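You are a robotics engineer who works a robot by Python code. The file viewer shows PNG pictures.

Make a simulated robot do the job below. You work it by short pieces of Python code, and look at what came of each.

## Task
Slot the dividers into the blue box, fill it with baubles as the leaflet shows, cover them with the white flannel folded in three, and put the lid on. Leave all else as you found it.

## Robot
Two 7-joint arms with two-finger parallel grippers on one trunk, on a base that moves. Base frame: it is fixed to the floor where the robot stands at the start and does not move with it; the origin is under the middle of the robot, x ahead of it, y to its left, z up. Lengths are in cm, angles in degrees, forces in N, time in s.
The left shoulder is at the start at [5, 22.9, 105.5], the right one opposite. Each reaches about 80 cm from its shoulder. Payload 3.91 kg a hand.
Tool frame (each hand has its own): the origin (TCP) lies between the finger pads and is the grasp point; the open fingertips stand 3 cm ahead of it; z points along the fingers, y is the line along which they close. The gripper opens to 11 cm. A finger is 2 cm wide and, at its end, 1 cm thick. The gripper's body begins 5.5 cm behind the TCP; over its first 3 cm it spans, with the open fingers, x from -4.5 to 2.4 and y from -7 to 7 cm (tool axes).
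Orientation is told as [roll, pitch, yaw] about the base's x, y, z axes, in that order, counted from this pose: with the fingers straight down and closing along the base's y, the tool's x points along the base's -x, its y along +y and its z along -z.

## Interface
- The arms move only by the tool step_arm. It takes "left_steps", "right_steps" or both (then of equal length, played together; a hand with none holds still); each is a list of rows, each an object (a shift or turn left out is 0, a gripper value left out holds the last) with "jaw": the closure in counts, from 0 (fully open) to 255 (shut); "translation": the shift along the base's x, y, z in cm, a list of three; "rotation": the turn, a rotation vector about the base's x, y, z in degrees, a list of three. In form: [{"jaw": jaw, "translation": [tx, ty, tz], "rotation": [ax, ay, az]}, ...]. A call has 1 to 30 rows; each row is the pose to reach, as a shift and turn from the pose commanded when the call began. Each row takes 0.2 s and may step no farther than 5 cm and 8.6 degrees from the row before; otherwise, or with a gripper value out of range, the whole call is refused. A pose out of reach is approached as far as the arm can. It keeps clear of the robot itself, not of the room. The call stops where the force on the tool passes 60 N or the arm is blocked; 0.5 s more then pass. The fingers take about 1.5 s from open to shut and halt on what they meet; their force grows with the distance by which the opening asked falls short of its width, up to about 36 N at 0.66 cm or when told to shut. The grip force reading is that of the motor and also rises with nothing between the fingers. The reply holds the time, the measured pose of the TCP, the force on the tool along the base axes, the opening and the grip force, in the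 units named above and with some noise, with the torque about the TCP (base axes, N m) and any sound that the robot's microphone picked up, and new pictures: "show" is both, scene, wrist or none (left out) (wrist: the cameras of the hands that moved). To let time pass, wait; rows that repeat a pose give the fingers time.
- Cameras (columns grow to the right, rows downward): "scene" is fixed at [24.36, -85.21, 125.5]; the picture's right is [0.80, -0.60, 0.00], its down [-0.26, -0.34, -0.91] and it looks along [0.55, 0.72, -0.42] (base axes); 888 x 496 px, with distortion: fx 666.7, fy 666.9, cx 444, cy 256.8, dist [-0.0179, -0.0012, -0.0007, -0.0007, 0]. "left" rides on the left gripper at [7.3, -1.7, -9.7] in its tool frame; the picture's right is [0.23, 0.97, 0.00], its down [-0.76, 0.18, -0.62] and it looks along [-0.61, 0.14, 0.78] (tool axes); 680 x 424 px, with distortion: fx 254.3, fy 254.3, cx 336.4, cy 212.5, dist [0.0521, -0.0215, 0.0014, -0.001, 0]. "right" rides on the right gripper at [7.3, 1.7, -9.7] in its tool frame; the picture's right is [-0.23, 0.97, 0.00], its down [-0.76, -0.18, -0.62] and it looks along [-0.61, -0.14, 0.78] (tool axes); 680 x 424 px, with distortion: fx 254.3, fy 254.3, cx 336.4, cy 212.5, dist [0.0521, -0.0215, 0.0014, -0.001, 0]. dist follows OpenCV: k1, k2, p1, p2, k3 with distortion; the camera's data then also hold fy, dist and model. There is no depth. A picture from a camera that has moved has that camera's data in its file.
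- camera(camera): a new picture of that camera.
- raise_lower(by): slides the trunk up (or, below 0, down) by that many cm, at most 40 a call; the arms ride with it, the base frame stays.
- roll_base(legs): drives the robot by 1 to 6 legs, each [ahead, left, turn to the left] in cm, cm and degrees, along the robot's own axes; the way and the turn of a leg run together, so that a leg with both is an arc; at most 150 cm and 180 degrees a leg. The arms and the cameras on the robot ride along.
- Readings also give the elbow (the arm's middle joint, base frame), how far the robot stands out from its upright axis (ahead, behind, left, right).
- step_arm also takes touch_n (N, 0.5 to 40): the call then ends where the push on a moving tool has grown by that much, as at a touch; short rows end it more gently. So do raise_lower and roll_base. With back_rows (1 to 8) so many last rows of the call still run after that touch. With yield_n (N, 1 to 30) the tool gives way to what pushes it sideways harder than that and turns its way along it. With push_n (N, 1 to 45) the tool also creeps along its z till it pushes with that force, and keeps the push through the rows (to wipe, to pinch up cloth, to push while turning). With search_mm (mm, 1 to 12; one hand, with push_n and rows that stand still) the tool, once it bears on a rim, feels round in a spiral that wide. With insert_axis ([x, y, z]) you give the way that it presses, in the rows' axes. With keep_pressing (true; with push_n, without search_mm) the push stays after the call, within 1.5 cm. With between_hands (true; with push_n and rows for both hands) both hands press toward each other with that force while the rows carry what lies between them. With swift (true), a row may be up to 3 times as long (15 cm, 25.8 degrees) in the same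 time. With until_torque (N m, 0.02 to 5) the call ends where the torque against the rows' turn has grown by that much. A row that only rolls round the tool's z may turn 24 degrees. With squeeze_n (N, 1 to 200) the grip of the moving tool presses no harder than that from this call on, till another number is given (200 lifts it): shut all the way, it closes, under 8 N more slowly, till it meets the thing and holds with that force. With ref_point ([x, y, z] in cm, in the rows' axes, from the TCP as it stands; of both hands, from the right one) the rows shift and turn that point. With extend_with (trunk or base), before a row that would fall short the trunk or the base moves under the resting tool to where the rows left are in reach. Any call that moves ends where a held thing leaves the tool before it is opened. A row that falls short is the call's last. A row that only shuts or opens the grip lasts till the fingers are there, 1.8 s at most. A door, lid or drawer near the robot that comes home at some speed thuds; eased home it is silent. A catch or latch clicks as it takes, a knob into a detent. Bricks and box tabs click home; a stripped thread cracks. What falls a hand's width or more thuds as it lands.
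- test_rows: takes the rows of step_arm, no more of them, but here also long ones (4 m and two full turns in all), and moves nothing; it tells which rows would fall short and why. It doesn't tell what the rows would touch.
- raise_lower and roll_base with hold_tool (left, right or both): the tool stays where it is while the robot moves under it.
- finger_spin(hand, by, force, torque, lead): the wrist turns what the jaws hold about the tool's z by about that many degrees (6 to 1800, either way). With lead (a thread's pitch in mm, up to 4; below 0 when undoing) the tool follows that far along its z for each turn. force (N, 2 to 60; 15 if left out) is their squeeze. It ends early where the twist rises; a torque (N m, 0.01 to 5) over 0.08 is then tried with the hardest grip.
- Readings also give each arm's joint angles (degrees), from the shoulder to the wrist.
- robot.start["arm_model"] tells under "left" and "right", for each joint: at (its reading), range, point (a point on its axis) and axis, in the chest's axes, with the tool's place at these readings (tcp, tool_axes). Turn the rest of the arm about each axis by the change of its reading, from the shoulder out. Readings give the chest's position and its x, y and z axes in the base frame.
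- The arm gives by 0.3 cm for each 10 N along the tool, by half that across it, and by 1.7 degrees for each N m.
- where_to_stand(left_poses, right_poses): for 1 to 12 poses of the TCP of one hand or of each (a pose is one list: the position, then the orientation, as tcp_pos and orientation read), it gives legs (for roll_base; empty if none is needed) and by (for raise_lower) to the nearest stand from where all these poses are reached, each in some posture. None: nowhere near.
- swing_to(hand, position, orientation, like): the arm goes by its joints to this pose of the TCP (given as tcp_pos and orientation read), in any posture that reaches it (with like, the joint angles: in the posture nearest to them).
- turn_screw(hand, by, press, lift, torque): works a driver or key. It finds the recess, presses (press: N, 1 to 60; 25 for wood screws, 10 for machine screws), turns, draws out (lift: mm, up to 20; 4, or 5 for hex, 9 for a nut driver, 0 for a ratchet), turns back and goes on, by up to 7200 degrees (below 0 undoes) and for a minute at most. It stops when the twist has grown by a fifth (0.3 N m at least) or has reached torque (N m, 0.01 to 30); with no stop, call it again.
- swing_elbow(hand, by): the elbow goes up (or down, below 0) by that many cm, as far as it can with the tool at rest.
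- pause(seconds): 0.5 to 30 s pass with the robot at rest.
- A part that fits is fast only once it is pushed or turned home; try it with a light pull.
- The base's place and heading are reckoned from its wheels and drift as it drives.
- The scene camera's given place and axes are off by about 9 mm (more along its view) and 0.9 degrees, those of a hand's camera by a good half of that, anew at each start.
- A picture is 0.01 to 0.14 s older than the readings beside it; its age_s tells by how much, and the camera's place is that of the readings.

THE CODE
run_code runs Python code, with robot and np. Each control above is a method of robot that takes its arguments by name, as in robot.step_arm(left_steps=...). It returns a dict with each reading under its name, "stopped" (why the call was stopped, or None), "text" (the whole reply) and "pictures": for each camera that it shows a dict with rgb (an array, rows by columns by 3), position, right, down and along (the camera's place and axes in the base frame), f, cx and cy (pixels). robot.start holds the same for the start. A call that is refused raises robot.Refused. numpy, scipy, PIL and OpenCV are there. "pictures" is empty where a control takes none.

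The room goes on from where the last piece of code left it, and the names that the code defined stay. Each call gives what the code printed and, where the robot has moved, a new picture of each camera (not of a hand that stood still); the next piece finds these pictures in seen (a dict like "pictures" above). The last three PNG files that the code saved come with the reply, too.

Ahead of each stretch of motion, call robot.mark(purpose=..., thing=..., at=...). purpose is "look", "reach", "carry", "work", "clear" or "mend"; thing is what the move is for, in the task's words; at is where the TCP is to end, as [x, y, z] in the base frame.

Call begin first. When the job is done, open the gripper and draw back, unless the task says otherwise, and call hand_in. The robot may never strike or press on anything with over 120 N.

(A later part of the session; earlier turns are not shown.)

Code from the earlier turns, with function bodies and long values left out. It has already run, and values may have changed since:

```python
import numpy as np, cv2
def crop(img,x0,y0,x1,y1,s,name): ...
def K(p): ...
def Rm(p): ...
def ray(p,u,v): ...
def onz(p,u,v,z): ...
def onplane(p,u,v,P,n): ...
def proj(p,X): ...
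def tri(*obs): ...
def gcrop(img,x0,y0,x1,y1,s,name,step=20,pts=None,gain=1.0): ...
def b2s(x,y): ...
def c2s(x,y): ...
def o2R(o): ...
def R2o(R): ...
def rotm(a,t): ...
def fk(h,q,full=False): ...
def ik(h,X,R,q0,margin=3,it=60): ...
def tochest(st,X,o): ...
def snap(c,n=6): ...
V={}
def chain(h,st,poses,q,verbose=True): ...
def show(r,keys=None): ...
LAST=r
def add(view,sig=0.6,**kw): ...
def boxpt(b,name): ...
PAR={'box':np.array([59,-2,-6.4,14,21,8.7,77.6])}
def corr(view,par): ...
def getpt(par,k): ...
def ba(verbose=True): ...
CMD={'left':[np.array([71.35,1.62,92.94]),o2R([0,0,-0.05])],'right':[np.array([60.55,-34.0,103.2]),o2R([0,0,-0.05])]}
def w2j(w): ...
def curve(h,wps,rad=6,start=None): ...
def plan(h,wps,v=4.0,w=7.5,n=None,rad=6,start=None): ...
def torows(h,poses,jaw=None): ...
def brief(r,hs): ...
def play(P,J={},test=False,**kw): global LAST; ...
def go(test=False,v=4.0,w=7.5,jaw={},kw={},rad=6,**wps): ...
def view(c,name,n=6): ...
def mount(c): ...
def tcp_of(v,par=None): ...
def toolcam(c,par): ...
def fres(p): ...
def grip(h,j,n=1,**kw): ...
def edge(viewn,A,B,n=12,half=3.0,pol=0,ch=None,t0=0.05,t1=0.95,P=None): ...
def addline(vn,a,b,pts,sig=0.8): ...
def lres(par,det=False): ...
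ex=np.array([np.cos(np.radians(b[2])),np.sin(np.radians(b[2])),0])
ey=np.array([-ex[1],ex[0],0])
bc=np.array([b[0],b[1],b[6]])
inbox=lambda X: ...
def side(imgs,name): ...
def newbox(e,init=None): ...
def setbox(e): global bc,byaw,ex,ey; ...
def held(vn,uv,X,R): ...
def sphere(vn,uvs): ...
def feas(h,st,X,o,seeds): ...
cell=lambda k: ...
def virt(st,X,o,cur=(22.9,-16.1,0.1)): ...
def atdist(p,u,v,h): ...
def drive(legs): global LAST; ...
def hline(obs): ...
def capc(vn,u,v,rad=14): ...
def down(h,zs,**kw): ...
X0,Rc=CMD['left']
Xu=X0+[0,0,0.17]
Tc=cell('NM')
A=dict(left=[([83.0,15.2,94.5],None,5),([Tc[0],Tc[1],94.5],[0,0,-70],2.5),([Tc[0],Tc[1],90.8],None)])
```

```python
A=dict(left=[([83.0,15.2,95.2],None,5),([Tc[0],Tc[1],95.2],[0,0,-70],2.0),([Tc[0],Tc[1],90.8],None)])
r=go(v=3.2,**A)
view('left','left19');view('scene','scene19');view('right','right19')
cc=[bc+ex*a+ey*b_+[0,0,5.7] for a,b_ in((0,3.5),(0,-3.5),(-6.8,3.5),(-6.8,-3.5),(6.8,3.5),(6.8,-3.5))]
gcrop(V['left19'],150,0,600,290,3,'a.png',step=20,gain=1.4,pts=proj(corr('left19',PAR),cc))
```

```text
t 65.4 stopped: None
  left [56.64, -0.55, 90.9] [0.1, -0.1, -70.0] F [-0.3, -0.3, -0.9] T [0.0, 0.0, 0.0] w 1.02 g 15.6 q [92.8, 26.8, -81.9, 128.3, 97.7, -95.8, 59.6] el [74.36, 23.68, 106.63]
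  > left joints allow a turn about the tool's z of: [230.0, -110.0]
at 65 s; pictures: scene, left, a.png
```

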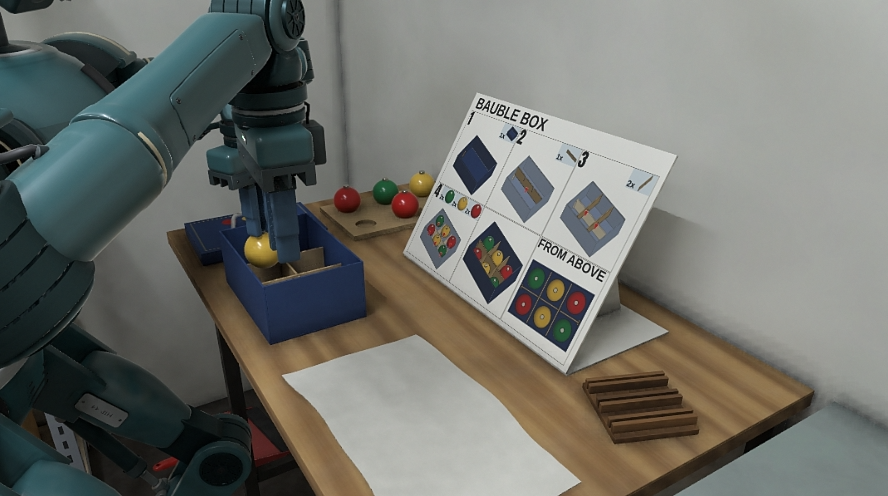

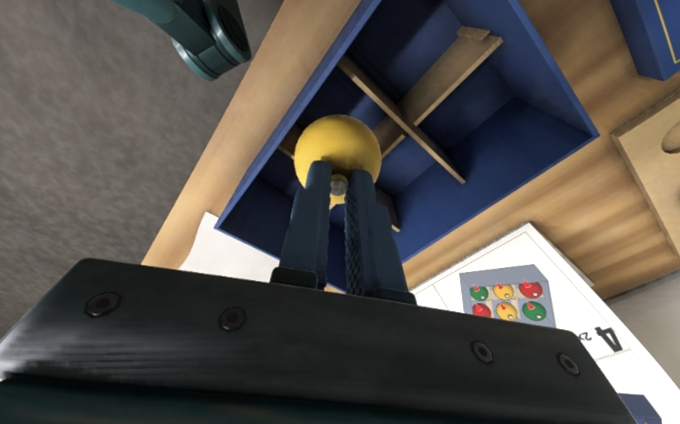

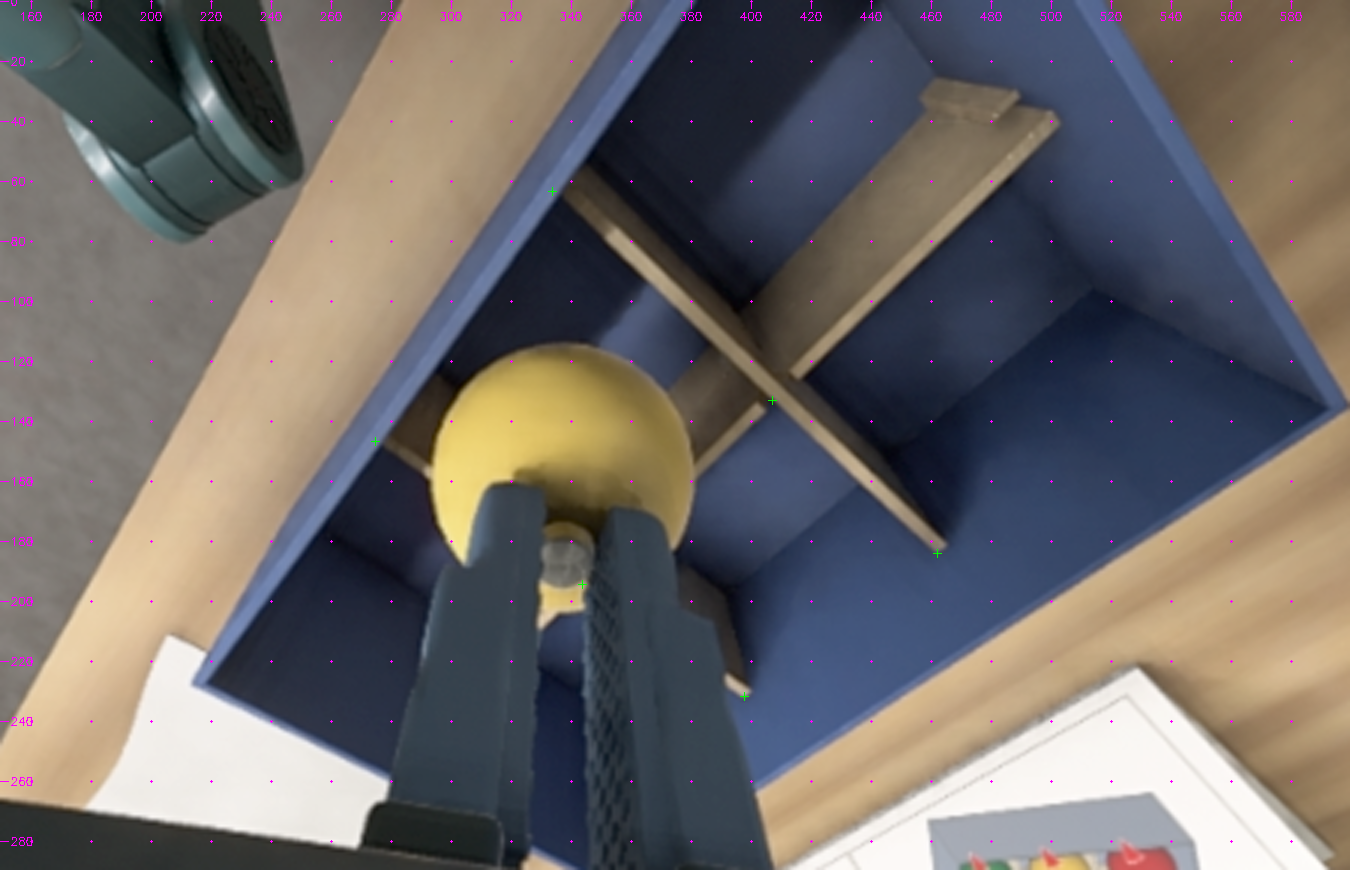

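```python
r=down('left',[89.8,88.8,87.8,86.8,85.9,85.3,84.95,84.7,84.5,84.3,84.1],touch_n=2)
view('left','left20')
gcrop(V['left20'],150,0,600,290,3,'a.png',step=20,gain=1.4)
```

```text
t 69.0 stopped: stopped in row 11 (left hand): the force on the tool changed by as much as was asked; the commanded pose now lies on the row's line, as far along as the tool got
  left [56.84, -0.74, 84.57] [0.1, -0.1, -70.0] F [-0.3, 0.4, 1.0] T [-0.04, 0.01, 0.03] w 1.02 g 15.5 q [86.0, 27.2, -89.1, 129.0, 86.5, -91.5, 59.1] el [74.12, 23.68, 102.9]
  > left joints allow a turn about the tool's z of: [230.0, -110.0]
  > stopped in row 11 (left hand): the force on the tool changed by as much as was asked; the commanded pose now lies on the row's line, as far along as the tool got
  (resynced left )
at 69 s; pictures: scene, left, a.png
```

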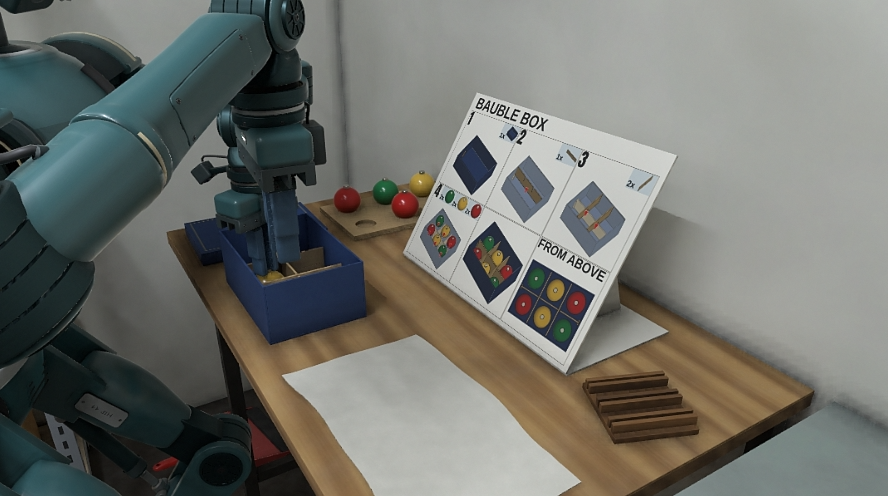

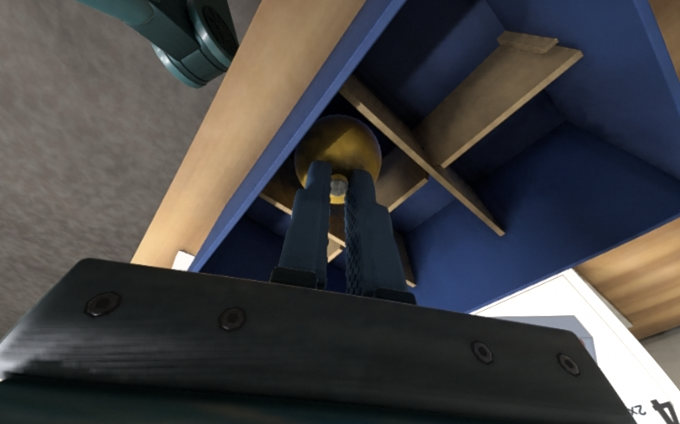

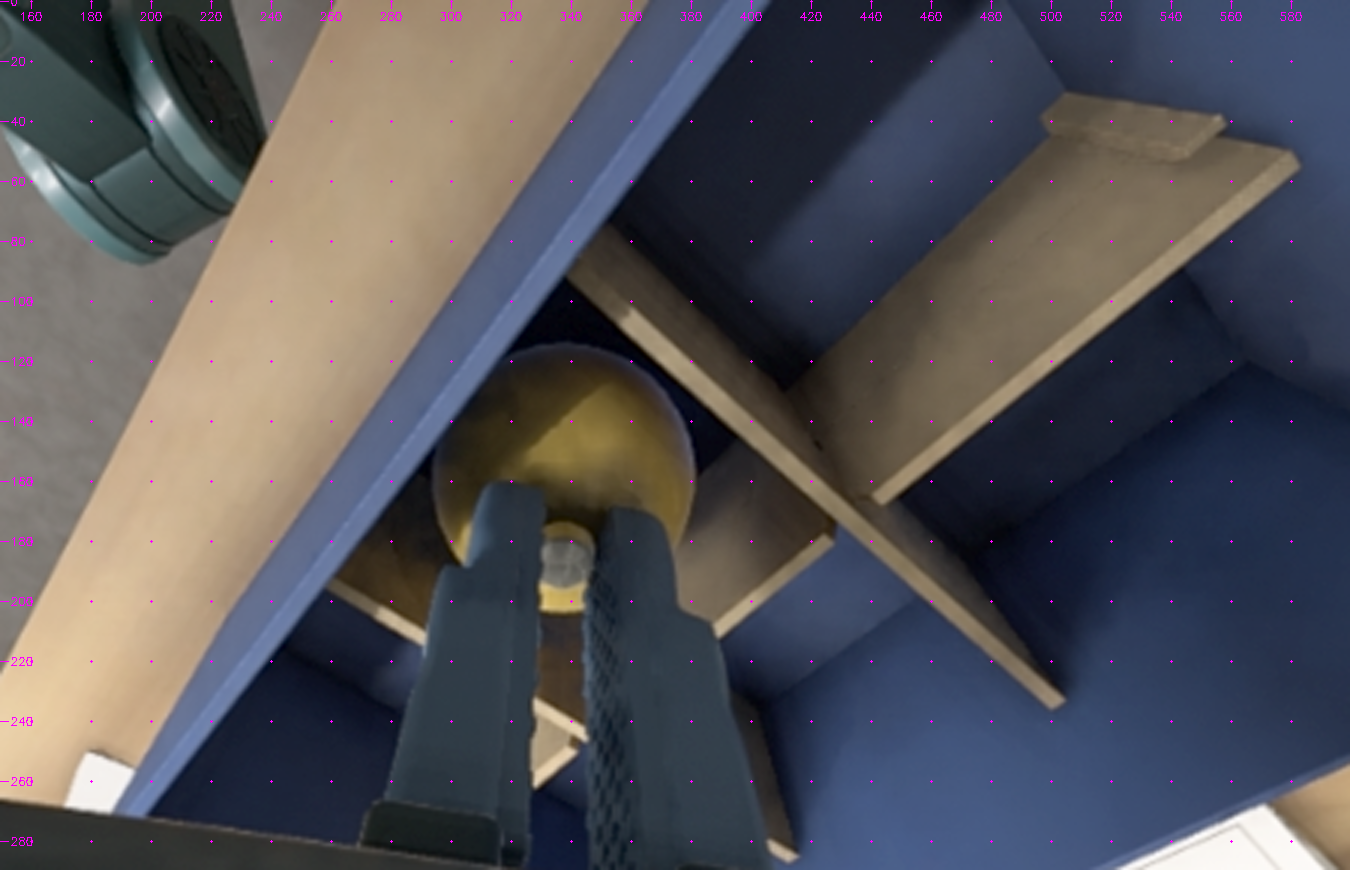

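```python
NV=[20]
def vw(c):
    NV[0]+=1;n=c+str(NV[0]);view(c,n,4);return n
def release_and_reach(name,thing,yaw,prev):
    X0=CMD['left'][0].copy();k=PAR['p_'+name]
    robot.mark(purpose='clear',thing=prev,at=[X0[0],X0[1],91])
    grip('left',w2j(1.8))
    robot.mark(purpose='reach',thing=thing,at=[k[0],k[1],84.5])
    r=go(left=[([X0[0],X0[1],91.5],None,2.5),([k[0],k[1],90.5],[0,0,yaw],3),([k[0],k[1],85.3],None)])
    if r['stopped']:return r
    r=down('left',[85.0,84.75,84.55,84.4,84.25,84.1,83.95],touch_n=2)
    n=vw('left');gcrop(V[n],280,120,400,240,6,'a.png',step=10);print('cap px',np.round(capc(n,336,189,8),1))
    return r
r=release_and_reach('kR1','red bauble',-70,'yellow bauble')
```

```text
t 69.5 stopped: None
  left [56.84, -0.74, 84.57] [0.1, -0.1, -70.0] F [0.1, 0.3, -1.2] T [0.03, -0.03, -0.01] w 1.87 g 0.0 q [85.9, 27.2, -89.1, 129.0, 86.5, -91.5, 59.1] el [74.12, 23.68, 102.9]
  > left joints allow a turn about the tool's z of: [230.0, -110.0]
t 72.6 stopped: None
  left [84.26, 23.8, 85.2] [0.0, -0.1, -70.0] F [-0.4, 0.5, 0.3] T [-0.02, 0.04, 0.01] w 1.87 g 0.1 q [79.1, 74.8, -78.9, 103.2, 87.4, -91.2, -14.6] el [65.72, 47.37, 103.54]
  > left joints allow a turn about the tool's z of: [150.0, -180.0]
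t 74.2 stopped: stopped in row 5 (left hand): the force on the tool changed by as much as was asked; the commanded pose now lies on the row's line, as far along as the tool got
  left [84.3, 23.83, 84.56] [0.0, -0.1, -70.0] F [0.3, -0.1, 0.1] T [0.02, 0.0, -0.04] w 1.83 g 0.1 q [78.3, 74.7, -79.1, 103.0, 86.9, -90.2, -14.6] el [65.79, 47.49, 103.71]
  > left joints allow a turn about the tool's z of: [150.0, -180.0]
  > stopped in row 5 (left hand): the force on the tool changed by as much as was asked; the commanded pose now lies on the row's line, as far along as the tool got
  (resynced left )
cap px [337.1 188.6  20.5  16.5]
at 74 s; pictures: scene, left, a.png
```

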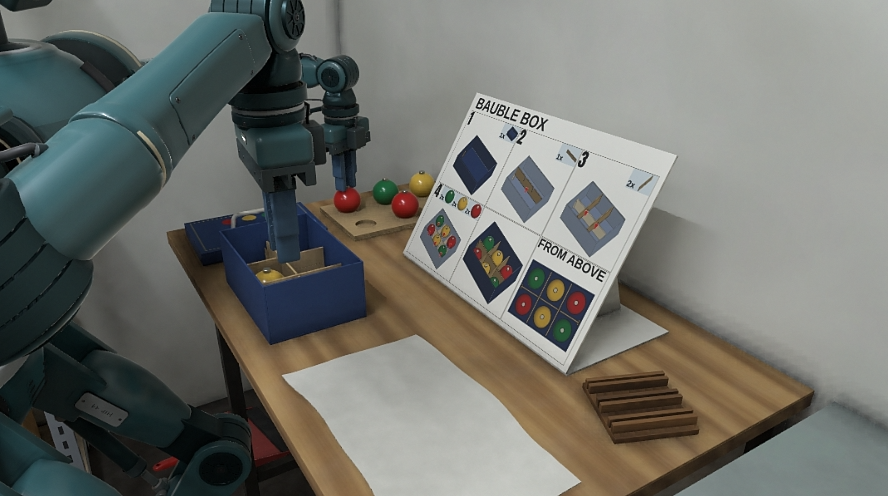

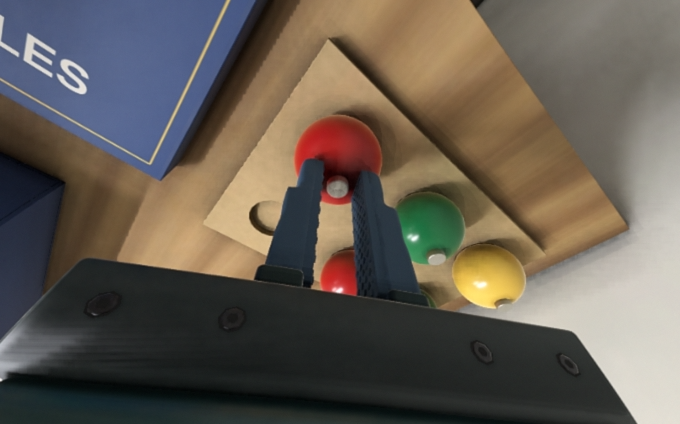

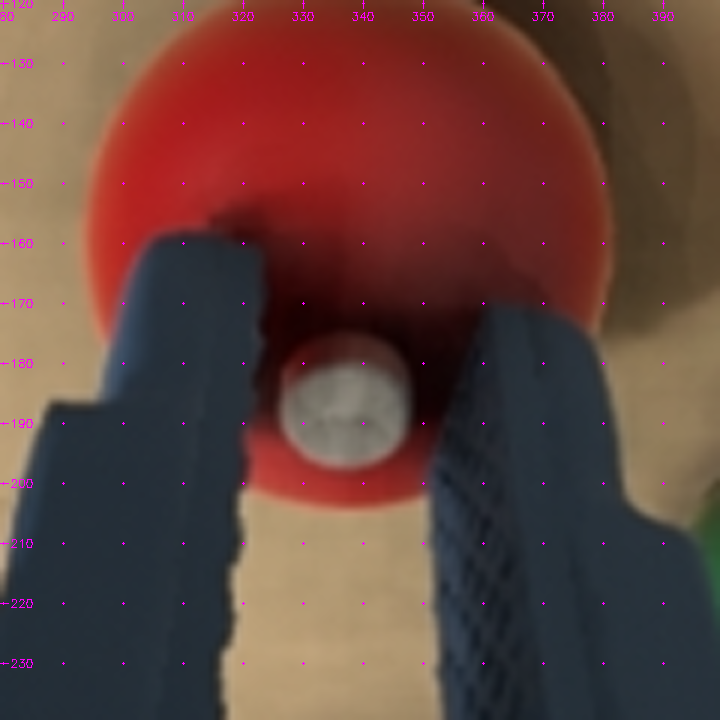

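```python
def grip_and_place(ck,thing,yaw=-70):
    X0,Rc=CMD['left'][0].copy(),CMD['left'][1].copy();Xu=X0+[0,0,0.15];Tc=cell(ck)
    r=play({'left':[(Xu,Rc),(Xu,Rc)]},{'left':[None,255]},squeeze_n=8)
    n=vw('left');c=capc(n,337,187,8);print('cap px',np.round(c,1))
    if not(0.95<r['left_width']<1.15): print('BAD GRIP');return r
    robot.mark(purpose='carry',thing=thing,at=[Tc[0],Tc[1],84.6])
    wp=[([X0[0],X0[1],92.5],None,2.0)]
    mid=np.array([72.5,Tc[1]*0.35+X0[1]*0.65,95.3])
    wp+=[(mid,[0,0,yaw],6),([Tc[0],Tc[1],95.3],[0,0,yaw],2.0),([Tc[0],Tc[1],90.0],None)]
    t=go(test=True,v=3.2,left=wp)
    if 'every row' not in t['text']:return t
    r=go(v=3.2,left=wp)
    if r['stopped'] or r['left_width']<0.9:return r
    r=down('left',[89.0,88.0,87.0,86.0,85.3,84.95,84.7,84.5,84.3,84.1,83.9],touch_n=2)
    return r
r=grip_and_place('NL','red bauble')
```

```text
t 75.2 stopped: None
  left [84.3, 23.75, 84.77] [0.0, -0.1, -70.0] F [1.3, 0.3, 0.5] T [0.01, 0.0, -0.04] w 1.08 g 6.8 q [78.5, 74.7, -79.0, 103.0, 87.0, -90.5, -14.6] el [65.69, 47.68, 103.38]
  > left joints allow a turn about the tool's z of: [150.0, -180.0]
cap px [337.2 186.9  29.   29. ]
every row is in reach
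t 78.9 stopped: None
  left [57.37, 6.34, 90.06] [0.1, -0.1, -70.0] F [-0.2, 1.0, -0.4] T [-0.02, -0.03, 0.01] w 1.08 g 6.9 q [88.7, 41.0, -79.0, 140.5, 97.1, -97.2, 57.3] el [74.04, 31.37, 105.06]
  > left joints allow a turn about the tool's z of: [230.0, -110.0]
t 82.1 stopped: stopped in row 9 (left hand): the force on the tool changed by as much as was asked; the commanded pose now lies on the row's line, as far along as the tool got
  left [57.57, 6.3, 84.6] [0.1, -0.1, -70.0] F [1.2, -0.1, 0.0] T [0.01, 0.02, -0.01] w 1.08 g 6.9 q [81.5, 41.4, -86.0, 140.7, 84.6, -93.9, 56.3] el [73.62, 31.64, 101.83]
  > left joints allow a turn about the tool's z of: [230.0, -120.0]
  > stopped in row 9 (left hand): the force on the tool changed by as much as was asked; the commanded pose now lies on the row's line, as far along as the tool got
  (resynced left )
at 82 s; pictures: scene, left
```

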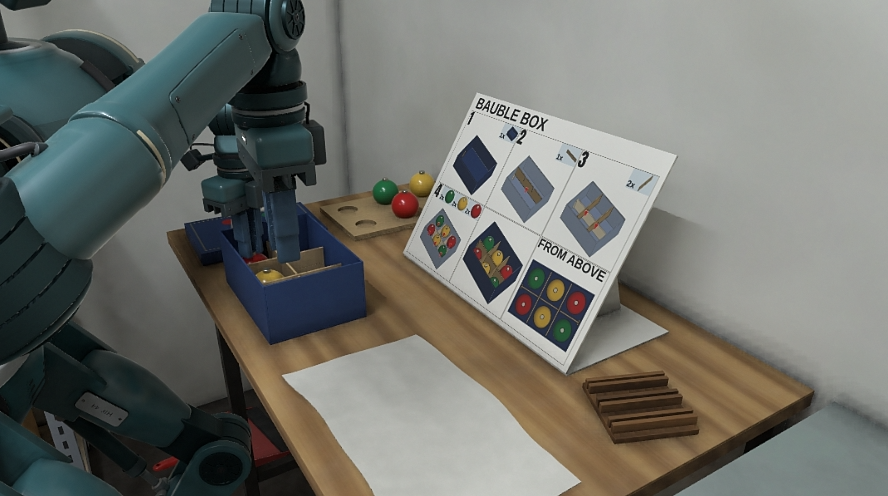

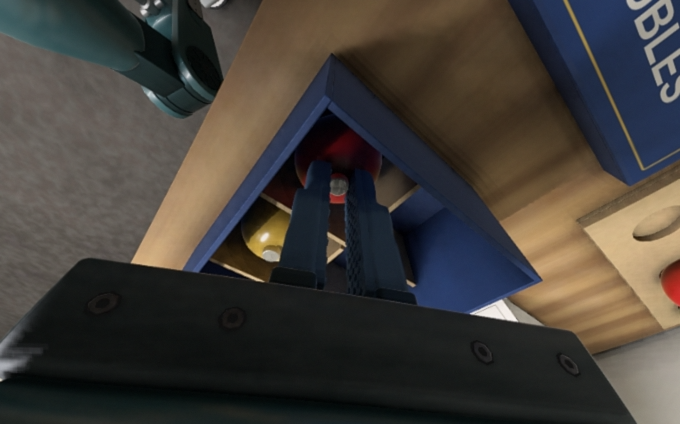

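```python
r=release_and_reach('kG1','green bauble',-65,'red bauble')
c=capc('left'+str(NV[0]),336,189,8)
if r['stopped'] and abs(c[0]-336.5)<4 and abs(c[1]-188.5)<5 and 84.2<r['left_tcp_pos'][2]<84.8:
    r=grip_and_place('NR','green bauble',-65)
```

```text
t 82.4 stopped: None
  left [57.57, 6.31, 84.6] [0.1, -0.1, -70.0] F [-0.5, -0.6, 0.2] T [0.01, 0.0, -0.02] w 1.77 g 0.1 q [81.5, 41.4, -86.0, 140.7, 84.6, -93.9, 56.3] el [73.62, 31.64, 101.83]
  > left joints allow a turn about the tool's z of: [230.0, -120.0]
t 85.8 stopped: None
  left [92.71, 23.1, 85.3] [0.0, 0.0, -64.8] F [-0.2, -0.2, 0.4] T [0.0, 0.01, -0.03] w 1.77 g 0.1 q [82.0, 62.7, -80.0, 79.2, 85.8, -92.2, -21.2] el [69.9, 42.53, 103.23]
  > left joints allow a turn about the tool's z of: [150.0, -190.0]
t 87.3 stopped: stopped in row 5 (left hand): the force on the tool changed by as much as was asked; the commanded pose now lies on the row's line, as far along as the tool got
  left [92.85, 22.96, 84.41] [0.1, 0.0, -64.8] F [-0.7, 0.5, 0.7] T [0.01, -0.01, -0.02] w 1.77 g 0.0 q [81.1, 62.4, -80.0, 79.1, 85.5, -91.3, -21.1] el [69.87, 42.17, 102.95]
  > left joints allow a turn about the tool's z of: [150.0, -190.0]
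  > stopped in row 5 (left hand): the force on the tool changed by as much as was asked; the commanded pose now lies on the row's line, as far along as the tool got
  (resynced left )
cap px [336.6 189.   21.   17.5]
t 88.4 stopped: None
  left [92.79, 22.96, 84.8] [0.1, 0.0, -64.9] F [-0.8, -0.4, -0.4] T [-0.04, 0.02, 0.01] w 1.05 g 11.1 q [81.3, 62.4, -79.9, 79.0, 85.5, -91.6, -21.2] el [70.03, 42.37, 103.0]
  > left joints allow a turn about the tool's z of: [150.0, -190.0]
cap px [337.2 186.7  29.   29. ]
every row is in reach
t 93.0 stopped: None
  left [56.22, -7.6, 90.26] [0.1, 0.0, -64.9] F [0.4, -0.1, 0.2] T [0.0, 0.02, 0.01] w 1.05 g 10.1 q [92.2, 14.7, -83.9, 115.0, 94.8, -95.2, 63.3] el [73.13, 17.17, 106.49]
  > left joints allow a turn about the tool's z of: [230.0, -110.0]
t 96.3 stopped: stopped in row 9 (left hand): the force on the tool changed by as much as was asked; the commanded pose now lies on the row's line, as far along as the tool got
  left [56.0, -7.48, 84.71] [0.1, 0.0, -64.9] F [0.3, 0.1, -0.1] T [-0.03, 0.01, -0.03] w 1.05 g 11.0 q [86.8, 14.9, -89.4, 115.6, 87.1, -91.2, 63.3] el [72.82, 17.25, 102.93]
  > left joints allow a turn about the tool's z of: [230.0, -110.0]
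  > stopped in row 9 (left hand): the force on the tool changed by as much as was asked; the commanded pose now lies on the row's line, as far along as the tool got
  (resynced left )
at 96 s; pictures: scene, left, a.png
```

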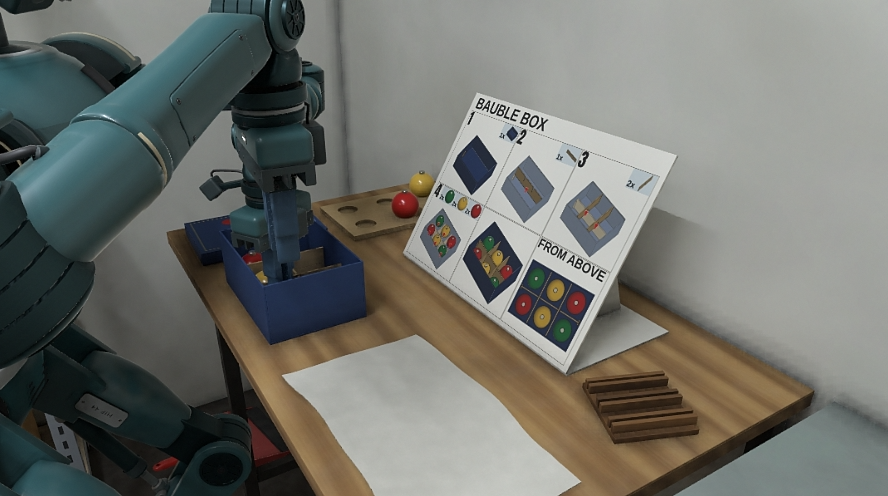

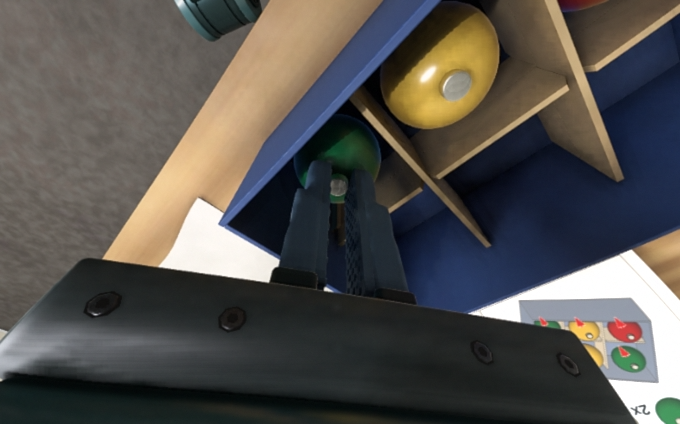

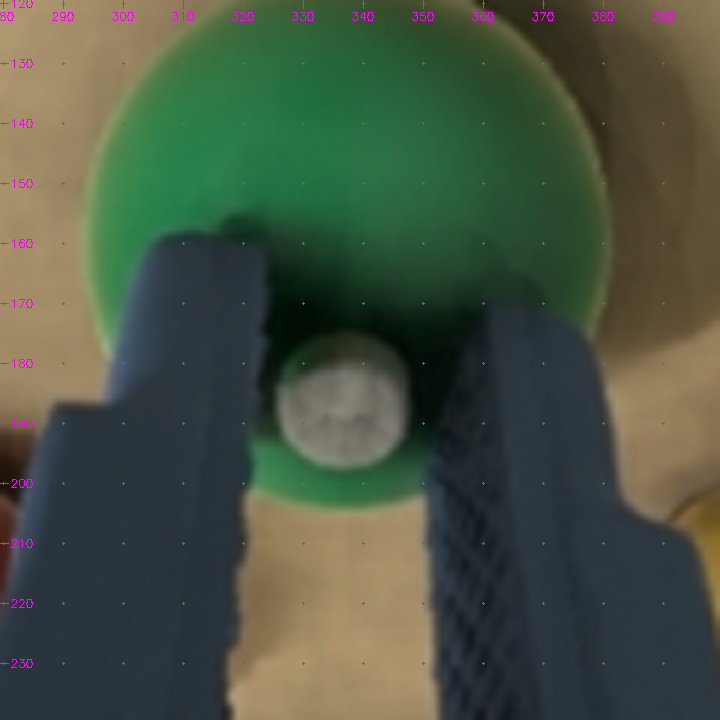

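```python
r=release_and_reach('kR2','red bauble',-45,'green bauble')
c=capc('left'+str(NV[0]),336,189,8)
if r['stopped'] and abs(c[0]-336.5)<4 and abs(c[1]-188.5)<5 and 84.2<r['left_tcp_pos'][2]<84.8:
    r=grip_and_place('FR','red bauble',-45)
```

```text
t 96.8 stopped: None
  left [56.0, -7.48, 84.71] [0.1, 0.0, -64.9] F [-0.5, 0.0, 0.7] T [-0.02, 0.04, -0.01] w 1.84 g 0.0 q [86.8, 14.9, -89.4, 115.6, 87.1, -91.2, 63.3] el [72.82, 17.25, 102.93]
  > left joints allow a turn about the tool's z of: [230.0, -110.0]
t 100.4 stopped: None
  left [91.99, 14.49, 85.23] [0.2, 0.4, -45.0] F [-0.1, -0.3, 0.3] T [0.0, -0.04, 0.0] w 1.84 g 0.1 q [84.3, 51.8, -82.5, 77.1, 85.8, -92.6, 7.6] el [72.07, 37.06, 103.27]
  > left joints allow a turn about the tool's z of: [180.0, -160.0]
t 102.0 stopped: stopped in row 5 (left hand): the force on the tool changed by as much as was asked; the commanded pose now lies on the row's line, as far along as the tool got
  left [91.99, 14.42, 84.56] [0.2, 0.3, -45.0] F [-0.2, 0.0, 0.2] T [0.01, -0.04, 0.03] w 1.84 g 0.0 q [83.5, 52.0, -82.5, 77.4, 85.4, -91.8, 7.7] el [72.33, 37.13, 102.9]
  > left joints allow a turn about the tool's z of: [180.0, -160.0]
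  > stopped in row 5 (left hand): the force on the tool changed by as much as was asked; the commanded pose now lies on the row's line, as far along as the tool got
  (resynced left )
cap px [335.3 186.4  21.   17.2]
t 103.0 stopped: None
  left [91.93, 14.53, 84.8] [0.2, 0.3, -45.0] F [-0.4, -0.1, -0.6] T [-0.01, -0.02, 0.0] w 1.06 g 6.0 q [83.6, 52.0, -82.4, 77.4, 85.5, -92.0, 7.6] el [72.01, 37.25, 103.22]
  > left joints allow a turn about the tool's z of: [180.0, -160.0]
cap px [337.2 186.9  29.   29. ]
every row is in reach
t 107.0 stopped: None
  left [63.26, -8.23, 89.77] [0.2, 0.3, -45.0] F [0.3, 0.6, -0.1] T [-0.03, 0.03, -0.03] w 1.05 g 5.7 q [90.7, 19.3, -83.6, 105.8, 92.6, -96.5, 69.1] el [73.66, 19.53, 105.39]
  > left joints allow a turn about the tool's z of: [240.0, -100.0]
t 110.2 stopped: stopped in row 9 (left hand): the force on the tool changed by as much as was asked; the commanded pose now lies on the row's line, as far along as the tool got
  left [63.24, -8.27, 84.53] [0.2, 0.3, -45.0] F [0.0, 0.5, 0.5] T [-0.02, 0.02, 0.0] w 1.05 g 6.4 q [85.4, 19.7, -87.5, 106.3, 86.4, -92.4, 69.0] el [73.42, 19.71, 102.76]
  > left joints allow a turn about the tool's z of: [240.0, -100.0]
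  > stopped in row 9 (left hand): the force on the tool changed by as much as was asked; the commanded pose now lies on the row's line, as far along as the tool got
  (resynced left )
at 110 s; pictures: scene, left, a.png
```

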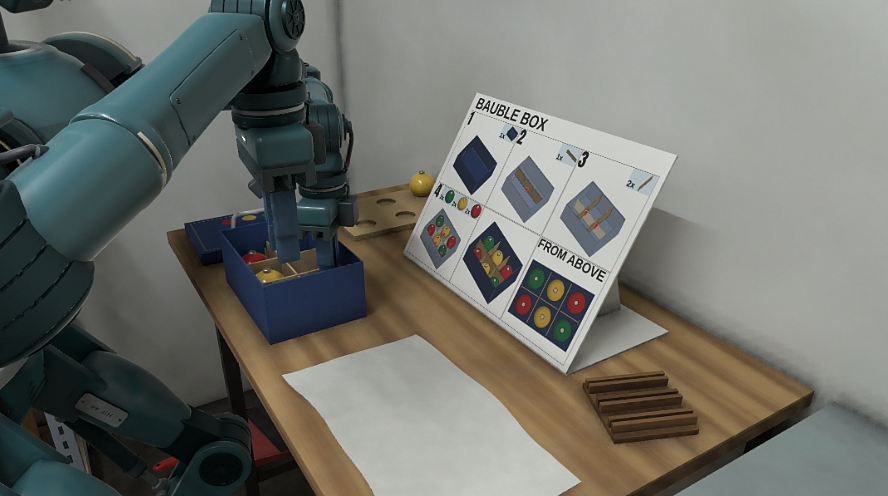

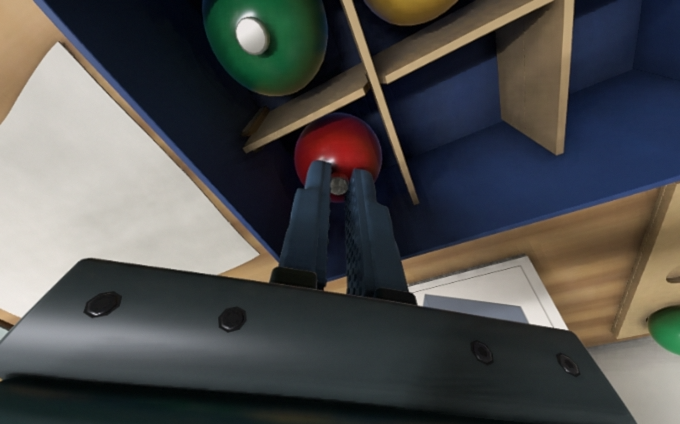

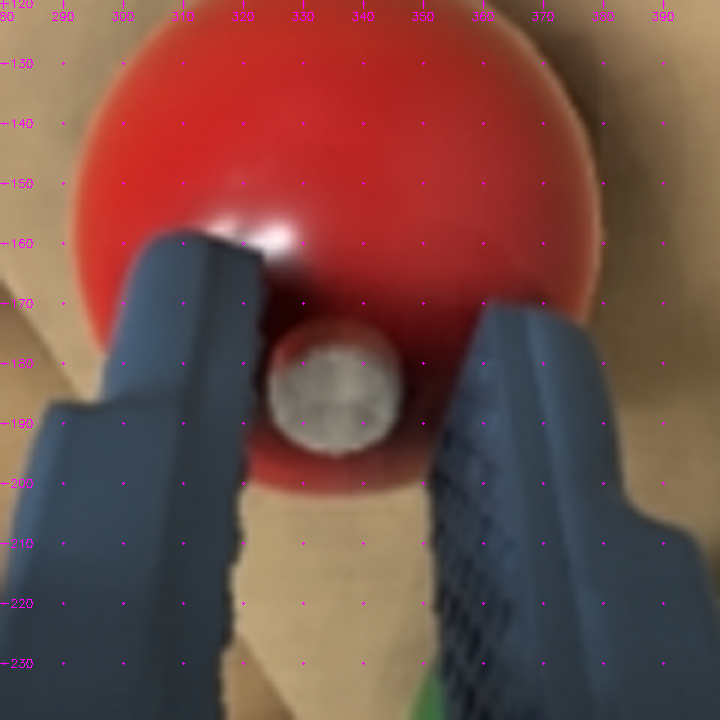

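```python
def release_and_reach(name,thing,yaw,prev,via=None):
    X0=CMD['left'][0].copy();k=PAR['p_'+name]
    wp=[([X0[0],X0[1],91.5],None,2.5)]+([(via,[0,0,yaw],8)] if via else [])+[([k[0],k[1],90.0],[0,0,yaw],3),([k[0],k[1],85.3],None)]
    t=go(test=True,left=wp)
    if 'every row' not in t['text']:return t
    robot.mark(purpose='clear',thing=prev,at=[X0[0],X0[1],91])
    grip('left',w2j(1.8))
    robot.mark(purpose='reach',thing=thing,at=[k[0],k[1],84.5])
    r=go(left=wp)
    if r['stopped']:return r
    r=down('left',[85.0,84.75,84.55,84.4,84.25,84.1,83.95],touch_n=2)
    n=vw('left');gcrop(V[n],280,120,400,240,6,'a.png',step=10);print('cap px',np.round(capc(n,336,189,8),1))
    return r
r=release_and_reach('kY2','yellow bauble',-25,'red bauble',via=[82,10,91.5])
c=capc('left'+str(NV[0]),336,189,8)
if r['stopped'] and abs(c[0]-336.5)<4 and abs(c[1]-188.5)<5 and 84.2<r['left_tcp_pos'][2]<84.8:
    r=grip_and_place('FM','yellow bauble',-25)
```

```text
every row is in reach
t 110.7 stopped: None
  left [63.24, -8.26, 84.52] [0.2, 0.3, -45.0] F [-0.5, 0.2, -0.4] T [0.03, -0.02, -0.01] w 1.85 g 0.1 q [85.4, 19.7, -87.5, 106.3, 86.3, -92.4, 69.0] el [73.42, 19.71, 102.76]
  > left joints allow a turn about the tool's z of: [240.0, -100.0]
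t 114.8 stopped: None
  left [101.31, 22.17, 85.3] [0.0, 0.1, -25.1] F [0.5, 0.0, 0.1] T [0.0, -0.02, -0.02] w 1.85 g 0.1 q [86.1, 44.8, -82.1, 43.3, 84.3, -91.7, 0.7] el [73.49, 33.57, 103.65]
  > left joints allow a turn about the tool's z of: [170.0, -170.0]
t 116.5 stopped: stopped in row 6 (left hand): the force on the tool changed by as much as was asked; the commanded pose now lies on the row's line, as far along as the tool got
  left [101.31, 21.92, 84.69] [0.1, 0.1, -25.1] F [0.1, -0.4, -0.6] T [-0.02, 0.02, 0.0] w 1.85 g 0.2 q [85.3, 44.6, -81.8, 43.0, 84.2, -91.0, 0.6] el [73.41, 33.15, 103.48]
  > left joints allow a turn about the tool's z of: [170.0, -170.0]
  > stopped in row 6 (left hand): the force on the tool changed by as much as was asked; the commanded pose now lies on the row's line, as far along as the tool got
  (resynced left )
cap px [334.3 185.8  21.   18. ]
t 117.6 stopped: None
  left [101.27, 22.01, 84.57] [0.1, 0.1, -25.1] F [-0.2, 0.3, 0.4] T [0.01, 0.01, -0.01] w 1.08 g 5.5 q [85.4, 44.6, -81.8, 43.0, 84.1, -91.1, 0.6] el [73.41, 33.15, 103.48]
  > left joints allow a turn about the tool's z of: [170.0, -170.0]
cap px [337.1 187.   29.   29. ]
every row is in reach
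t 122.2 stopped: None
  left [63.73, -1.37, 90.06] [0.1, 0.1, -25.1] F [0.2, 0.3, 0.0] T [0.0, -0.02, 0.02] w 1.08 g 5.2 q [90.5, 32.3, -82.6, 118.8, 94.2, -96.5, 89.2] el [74.34, 26.64, 105.37]
  > left joints allow a turn about the tool's z of: [260.0, -80.0]
t 125.4 stopped: stopped in row 9 (left hand): the force on the tool changed by as much as was asked; the commanded pose now lies on the row's line, as far along as the tool got
  left [63.97, -1.34, 84.49] [0.1, 0.1, -25.1] F [-0.2, 0.6, -0.2] T [-0.01, 0.03, 0.03] w 1.08 g 6.0 q [84.8, 32.8, -87.0, 119.2, 86.4, -92.3, 88.7] el [74.1, 26.99, 102.48]
  > left joints allow a turn about the tool's z of: [260.0, -80.0]
  > stopped in row 9 (left hand): the force on the tool changed by as much as was asked; the commanded pose now lies on the row's line, as far along as the tool got
  (resynced left )
at 125 s; pictures: scene, left, a.png
```

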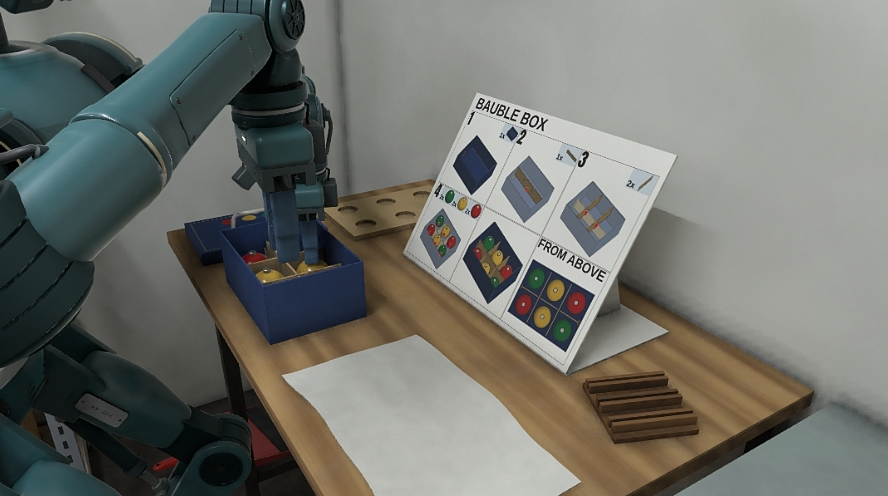

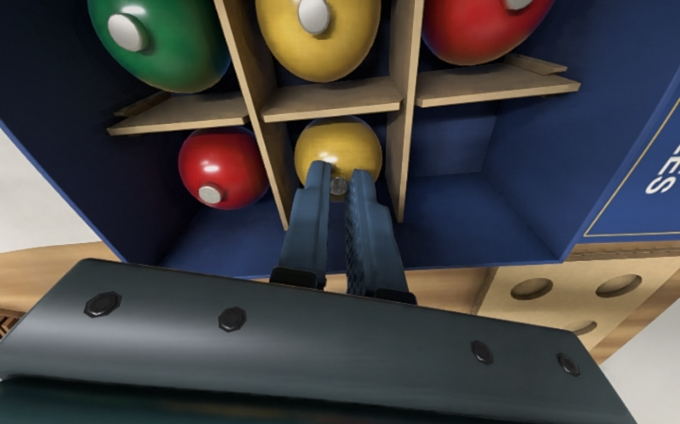

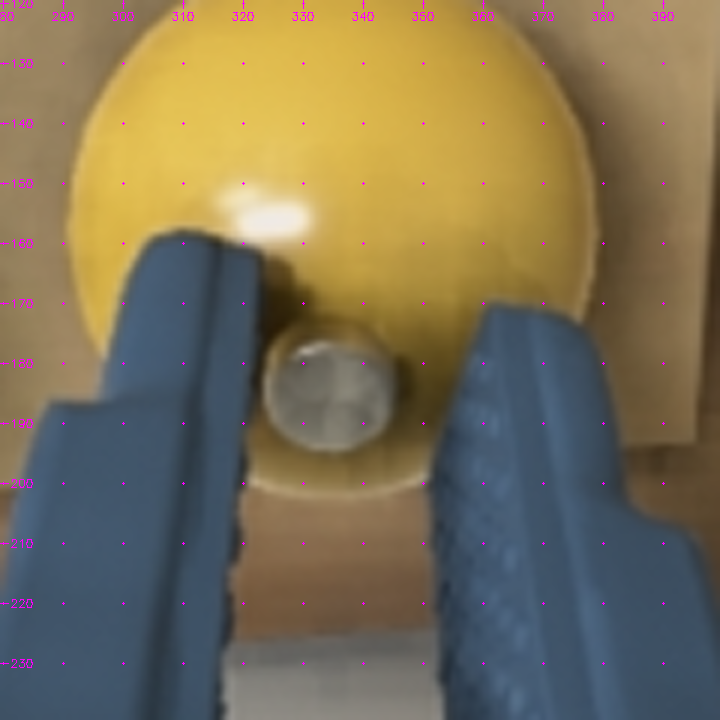

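```python
PAR['p_kG2']=PAR['p_kG2']+[-0.1,-0.04,0]
r=release_and_reach('kG2','green bauble',-25,'yellow bauble',via=[83,12,91.5])
c=capc('left'+str(NV[0]),336,189,8)
if r['stopped'] and abs(c[0]-336.5)<4 and abs(c[1]-188.5)<5 and 84.2<r['left_tcp_pos'][2]<84.8:
    r=grip_and_place('FL','green bauble',-25)
```

```text
every row is in reach
t 125.9 stopped: None
  left [63.93, -1.38, 84.49] [0.1, 0.1, -25.1] F [-0.7, -0.4, 0.4] T [0.01, 0.0, 0.0] w 1.79 g 0.0 q [84.8, 32.7, -87.0, 119.2, 86.4, -92.3, 88.8] el [74.21, 27.16, 102.55]
  > left joints allow a turn about the tool's z of: [260.0, -80.0]
t 129.3 stopped: None
  left [100.24, 13.8, 85.22] [0.1, 0.2, -25.1] F [0.4, 0.1, -0.6] T [-0.02, 0.01, -0.01] w 1.79 g 0.1 q [85.7, 35.8, -81.0, 42.0, 82.8, -92.0, 8.2] el [74.09, 28.66, 103.87]
  > left joints allow a turn about the tool's z of: [180.0, -160.0]
t 130.9 stopped: stopped in row 5 (left hand): the force on the tool changed by as much as was asked; the commanded pose now lies on the row's line, as far along as the tool got
  left [100.23, 13.61, 84.5] [0.1, 0.1, -25.1] F [0.0, 0.3, 0.1] T [0.02, -0.02, -0.02] w 1.79 g 0.2 q [84.9, 35.6, -80.8, 41.8, 82.6, -91.2, 8.3] el [74.38, 28.37, 103.33]
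  > left joints allow a turn about the tool's z of: [180.0, -160.0]
  > stopped in row 5 (left hand): the force on the tool changed by as much as was asked; the commanded pose now lies on the row's line, as far along as the tool got
  (resynced left )
cap px [335.2 187.3  20.8  19. ]
t 131.7 stopped: None
  left [100.22, 13.65, 84.69] [0.1, 0.1, -25.1] F [-0.5, -0.3, 0.0] T [0.02, 0.0, 0.0] w 1.08 g 10.7 q [85.0, 35.6, -80.8, 41.9, 82.6, -91.3, 8.3] el [74.38, 28.37, 103.33]
  > left joints allow a turn about the tool's z of: [180.0, -160.0]
cap px [337.2 186.6  29.   29. ]
every row is in reach
t 135.7 stopped: None
  left [64.48, 5.66, 89.84] [0.1, 0.1, -25.1] F [1.0, 0.5, 0.1] T [-0.03, 0.02, 0.01] w 1.07 g 10.2 q [87.2, 46.2, -79.0, 129.6, 94.4, -98.2, 86.0] el [73.31, 34.16, 104.46]
  > left joints allow a turn about the tool's z of: [250.0, -80.0]
t 139.0 stopped: stopped in row 10 (left hand): the force on the tool changed by as much as was asked; the commanded pose now lies on the row's line, as far along as the tool got
  left [64.54, 5.72, 84.54] [0.1, 0.1, -25.1] F [-1.1, -0.5, -0.4] T [0.02, -0.02, -0.01] w 1.07 g 10.5 q [80.7, 46.8, -83.6, 129.8, 85.0, -93.8, 84.9] el [73.08, 34.21, 101.59]
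  > left joints allow a turn about the tool's z of: [250.0, -90.0]
  > stopped in row 10 (left hand): the force on the tool changed by as much as was asked; the commanded pose now lies on the row's line, as far along as the tool got
  (resynced left )
at 139 s; pictures: scene, left, a.png
```

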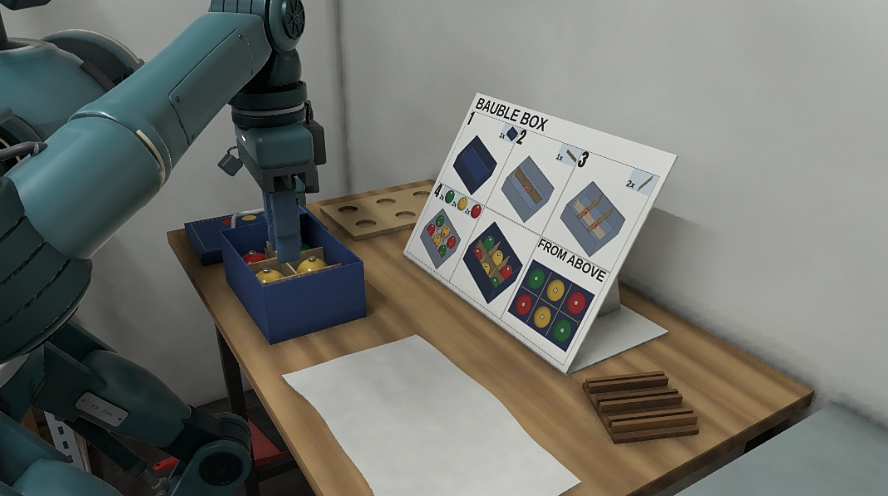

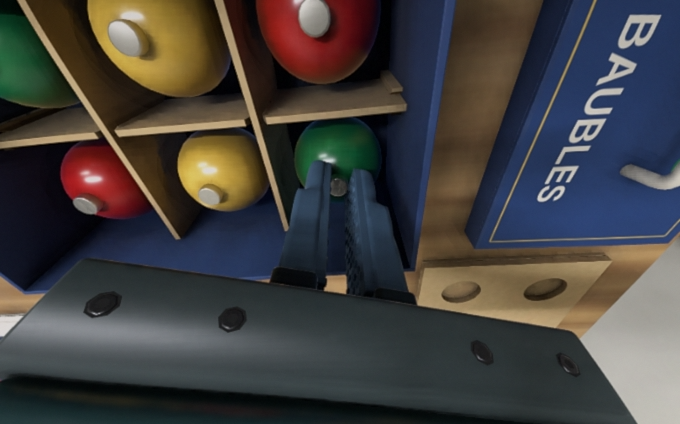

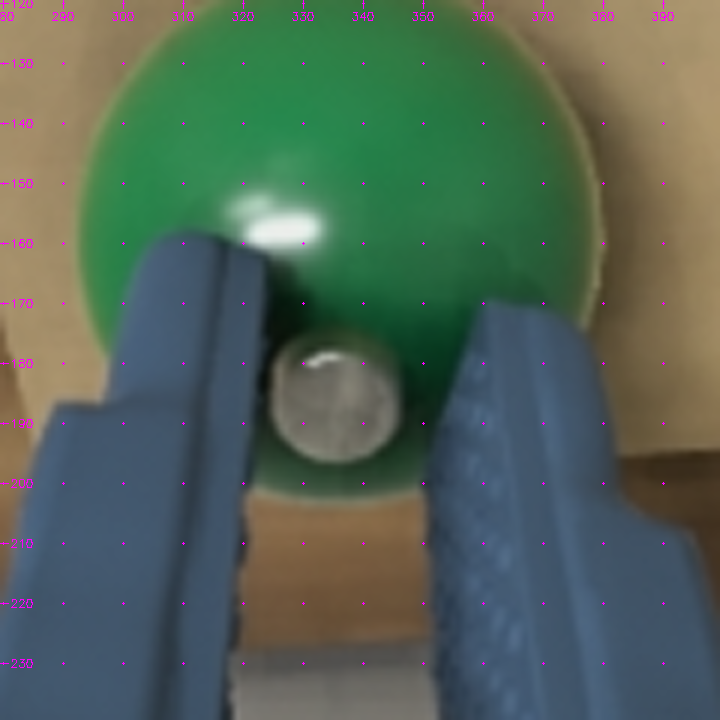

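```python
Xk,e=tri((corr('scene19',PAR),226,452),(corr('left19',PAR),213,40),(corr('left20',PAR),200,47));print(Xk,e)
Rb=rotm([0,0,1],np.radians(-27.5));print('knee rel',Rb.T@(Xk-[28.14,7.91,0]))
print('front',[ (Rb.T@(onz(corr('left19',PAR),*uv,Xk[2])-[28.14,7.91,0])).round(1) for uv in((210,80),(250,58),(173,42))])
print('leg',onz(corr('right14',PAR),285,70,0),onz(corr('right0',PAR),258,93,0))
zc=79.3
L=[[49.5,-50,zc,0,0,-6],[52,-20,zc,0,0,-6],[61.2,8,86,0,0,-96],[64.5,24.5,85,0,0,-6]]
Rp=[[64.5,-53,zc,0,0,174],[67,-22,zc,0,0,174],[59.4,-10,86,0,0,84]]
print(robot.where_to_stand(left_poses=L,right_poses=Rp)['text'])
print(robot.where_to_stand(left_poses=L[:2],right_poses=Rp[:2])['text'])
qL=LAST['left_joint angles'];qR=LAST['right_joint angles'];print(qL,qR)
for st in((17,-26,-6,105.2),(18,-24,-15,105.2)):
    print(st)
    chain('left',st,[(l[:3],l[3:]) for l in L],[74.7,34.1,-56.5,94.6,78.2,-115,54.1])
    chain('right',st,[([64.5,-53,zc],[0,0,-90])]+[(l[:3],l[3:]) for l in Rp],qR)
    chain('right',st,[(l[:3],[0,0,l[5]-180]) for l in Rp],qR)
```

```text
[42.45830729 -6.79558444 59.14003423] [2.34, 1.43, 0.96]
knee rel [19.49077691 -6.43255417 59.14003423]
front [array([ 21.3, -10.8,  59.1]), array([21.9, -4. , 59.1]), array([ 15.8, -11.7,  59.1])]
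leg [ 50.16192045 -51.99417063   0.        ] [ 50.43506825 -52.56350228   0.        ]
legs: None
by: None
legs: [[15.0, -37.5, 0.0], [0.0, 0.0, 30.0]]
by: 0.0
[80.7, 46.8, -83.6, 129.8, 85.0, -93.8, 84.9] [104.1, 61.4, -75.5, 121.2, -69.5, 108.9, -132.0]
(17, -26, -6, 105.2)
[49.5, -50, 79.3] [0, 0, -6] [ 73. -20. -86.  69.  71. -93.  89.] 1.0 elbow [ 50. -19.  97.]
[52, -20, 79.3] [0, 0, -6] [ 71.  36. -83. 123.  74. -94.  86.] 0.0 elbow [51. 10. 97.]
[61.2, 8, 86] [0, 0, -96] [ 80.  77. -78. 109.  88. -92. -58.] 0.01 elbow [ 36.  25. 104.]
[64.5, 24.5, 85] [0, 0, -6] [ 79.  81. -79.  81.  88. -90.  -0.] 0.01 elbow [ 34.  26. 104.]
[64.5, -53, 79.3] [0, 0, -90] [ 83.  43. -92.  91. -95.  83. -48.] 0.0 elbow [ 41. -71. 102.]
[64.5, -53, 79.3] [0, 0, 174] [ 81.  43. -90.  91. -96.  84.  48.] 0.02 elbow [ 41. -71. 102.]
[67, -22, 79.3] [0, 0, 174] [ 81.  -7. -90.  59. -98.  86.  66.] 0.01 elbow [ 50. -47. 101.]
[59.4, -10, 86] [0, 0, 84] [ 94. -20. -96.  59. -82.  84. 169.] 1.57 elbow [ 49. -40. 107.]
[64.5, -53, 79.3] [0, 0, -6] [  81.   43.  -90.   91.  -96.   84. -132.] 0.0 elbow [ 41. -71. 102.]
[67, -22, 79.3] [0, 0, -6] [  81.   -7.  -90.   59.  -98.   86. -114.] 0.01 elbow [ 50. -47. 101.]
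[59.4, -10, 86] [0, 0, -96] [ 95. -20. -98.  59. -80.  83.  -8.] 2.45 elbow [ 49. -40. 108.]
(18, -24, -15, 105.2)
[49.5, -50, 79.3] [0, 0, -6] [  66.  -16.  -77.   72.   61. -101.   92.] 0.0 elbow [ 52. -20.  94.]
[52, -20, 79.3] [0, 0, -6] [  55.   40.  -69.  130.   68. -104.   91.] 0.0 elbow [54.  9. 92.]
[61.2, 8, 86] [0, 0, -96] [ 58.  93. -60. 119.  91. -88. -54.] 0.02 elbow [ 38.  27. 106.]
[64.5, 24.5, 85] [0, 0, -6] [ 56.  99. -63.  92.  95. -83.   3.] 0.0 elbow [ 35.  27. 108.]
[64.5, -53, 79.3] [0, 0, -90] [ 83.  32. -92.  83. -95.  83. -54.] 0.01 elbow [ 39. -69. 102.]
[64.5, -53, 79.3] [0, 0, 174] [ 82.  32. -90.  83. -96.  85.  42.] 0.02 elbow [ 39. -69. 101.]
[67, -22, 79.3] [0, 0, 174] [ 81. -16. -91.  52. -98.  86.  59.] 0.02 elbow [ 48. -45. 101.]
[59.4, -10, 86] [0, 0, 84] [ 85. -20. -84.  61. -97.  91. 169.] 6.21 elbow [ 48. -43. 103.]
[64.5, -53, 79.3] [0, 0, -6] [  82.   32.  -90.   83.  -96.   85. -138.] 0.0 elbow [ 39. -69. 101.]
[67, -22, 79.3] [0, 0, -6] [  81.  -16.  -91.   52.  -98.   86. -121.] 0.02 elbow [ 48. -45. 101.]
[59.4, -10, 86] [0, 0, -96] [ 86. -20. -85.  62. -97.  91.  -6.] 6.82 elbow [ 48. -43. 103.]
at 139 s; pictures: scene
```

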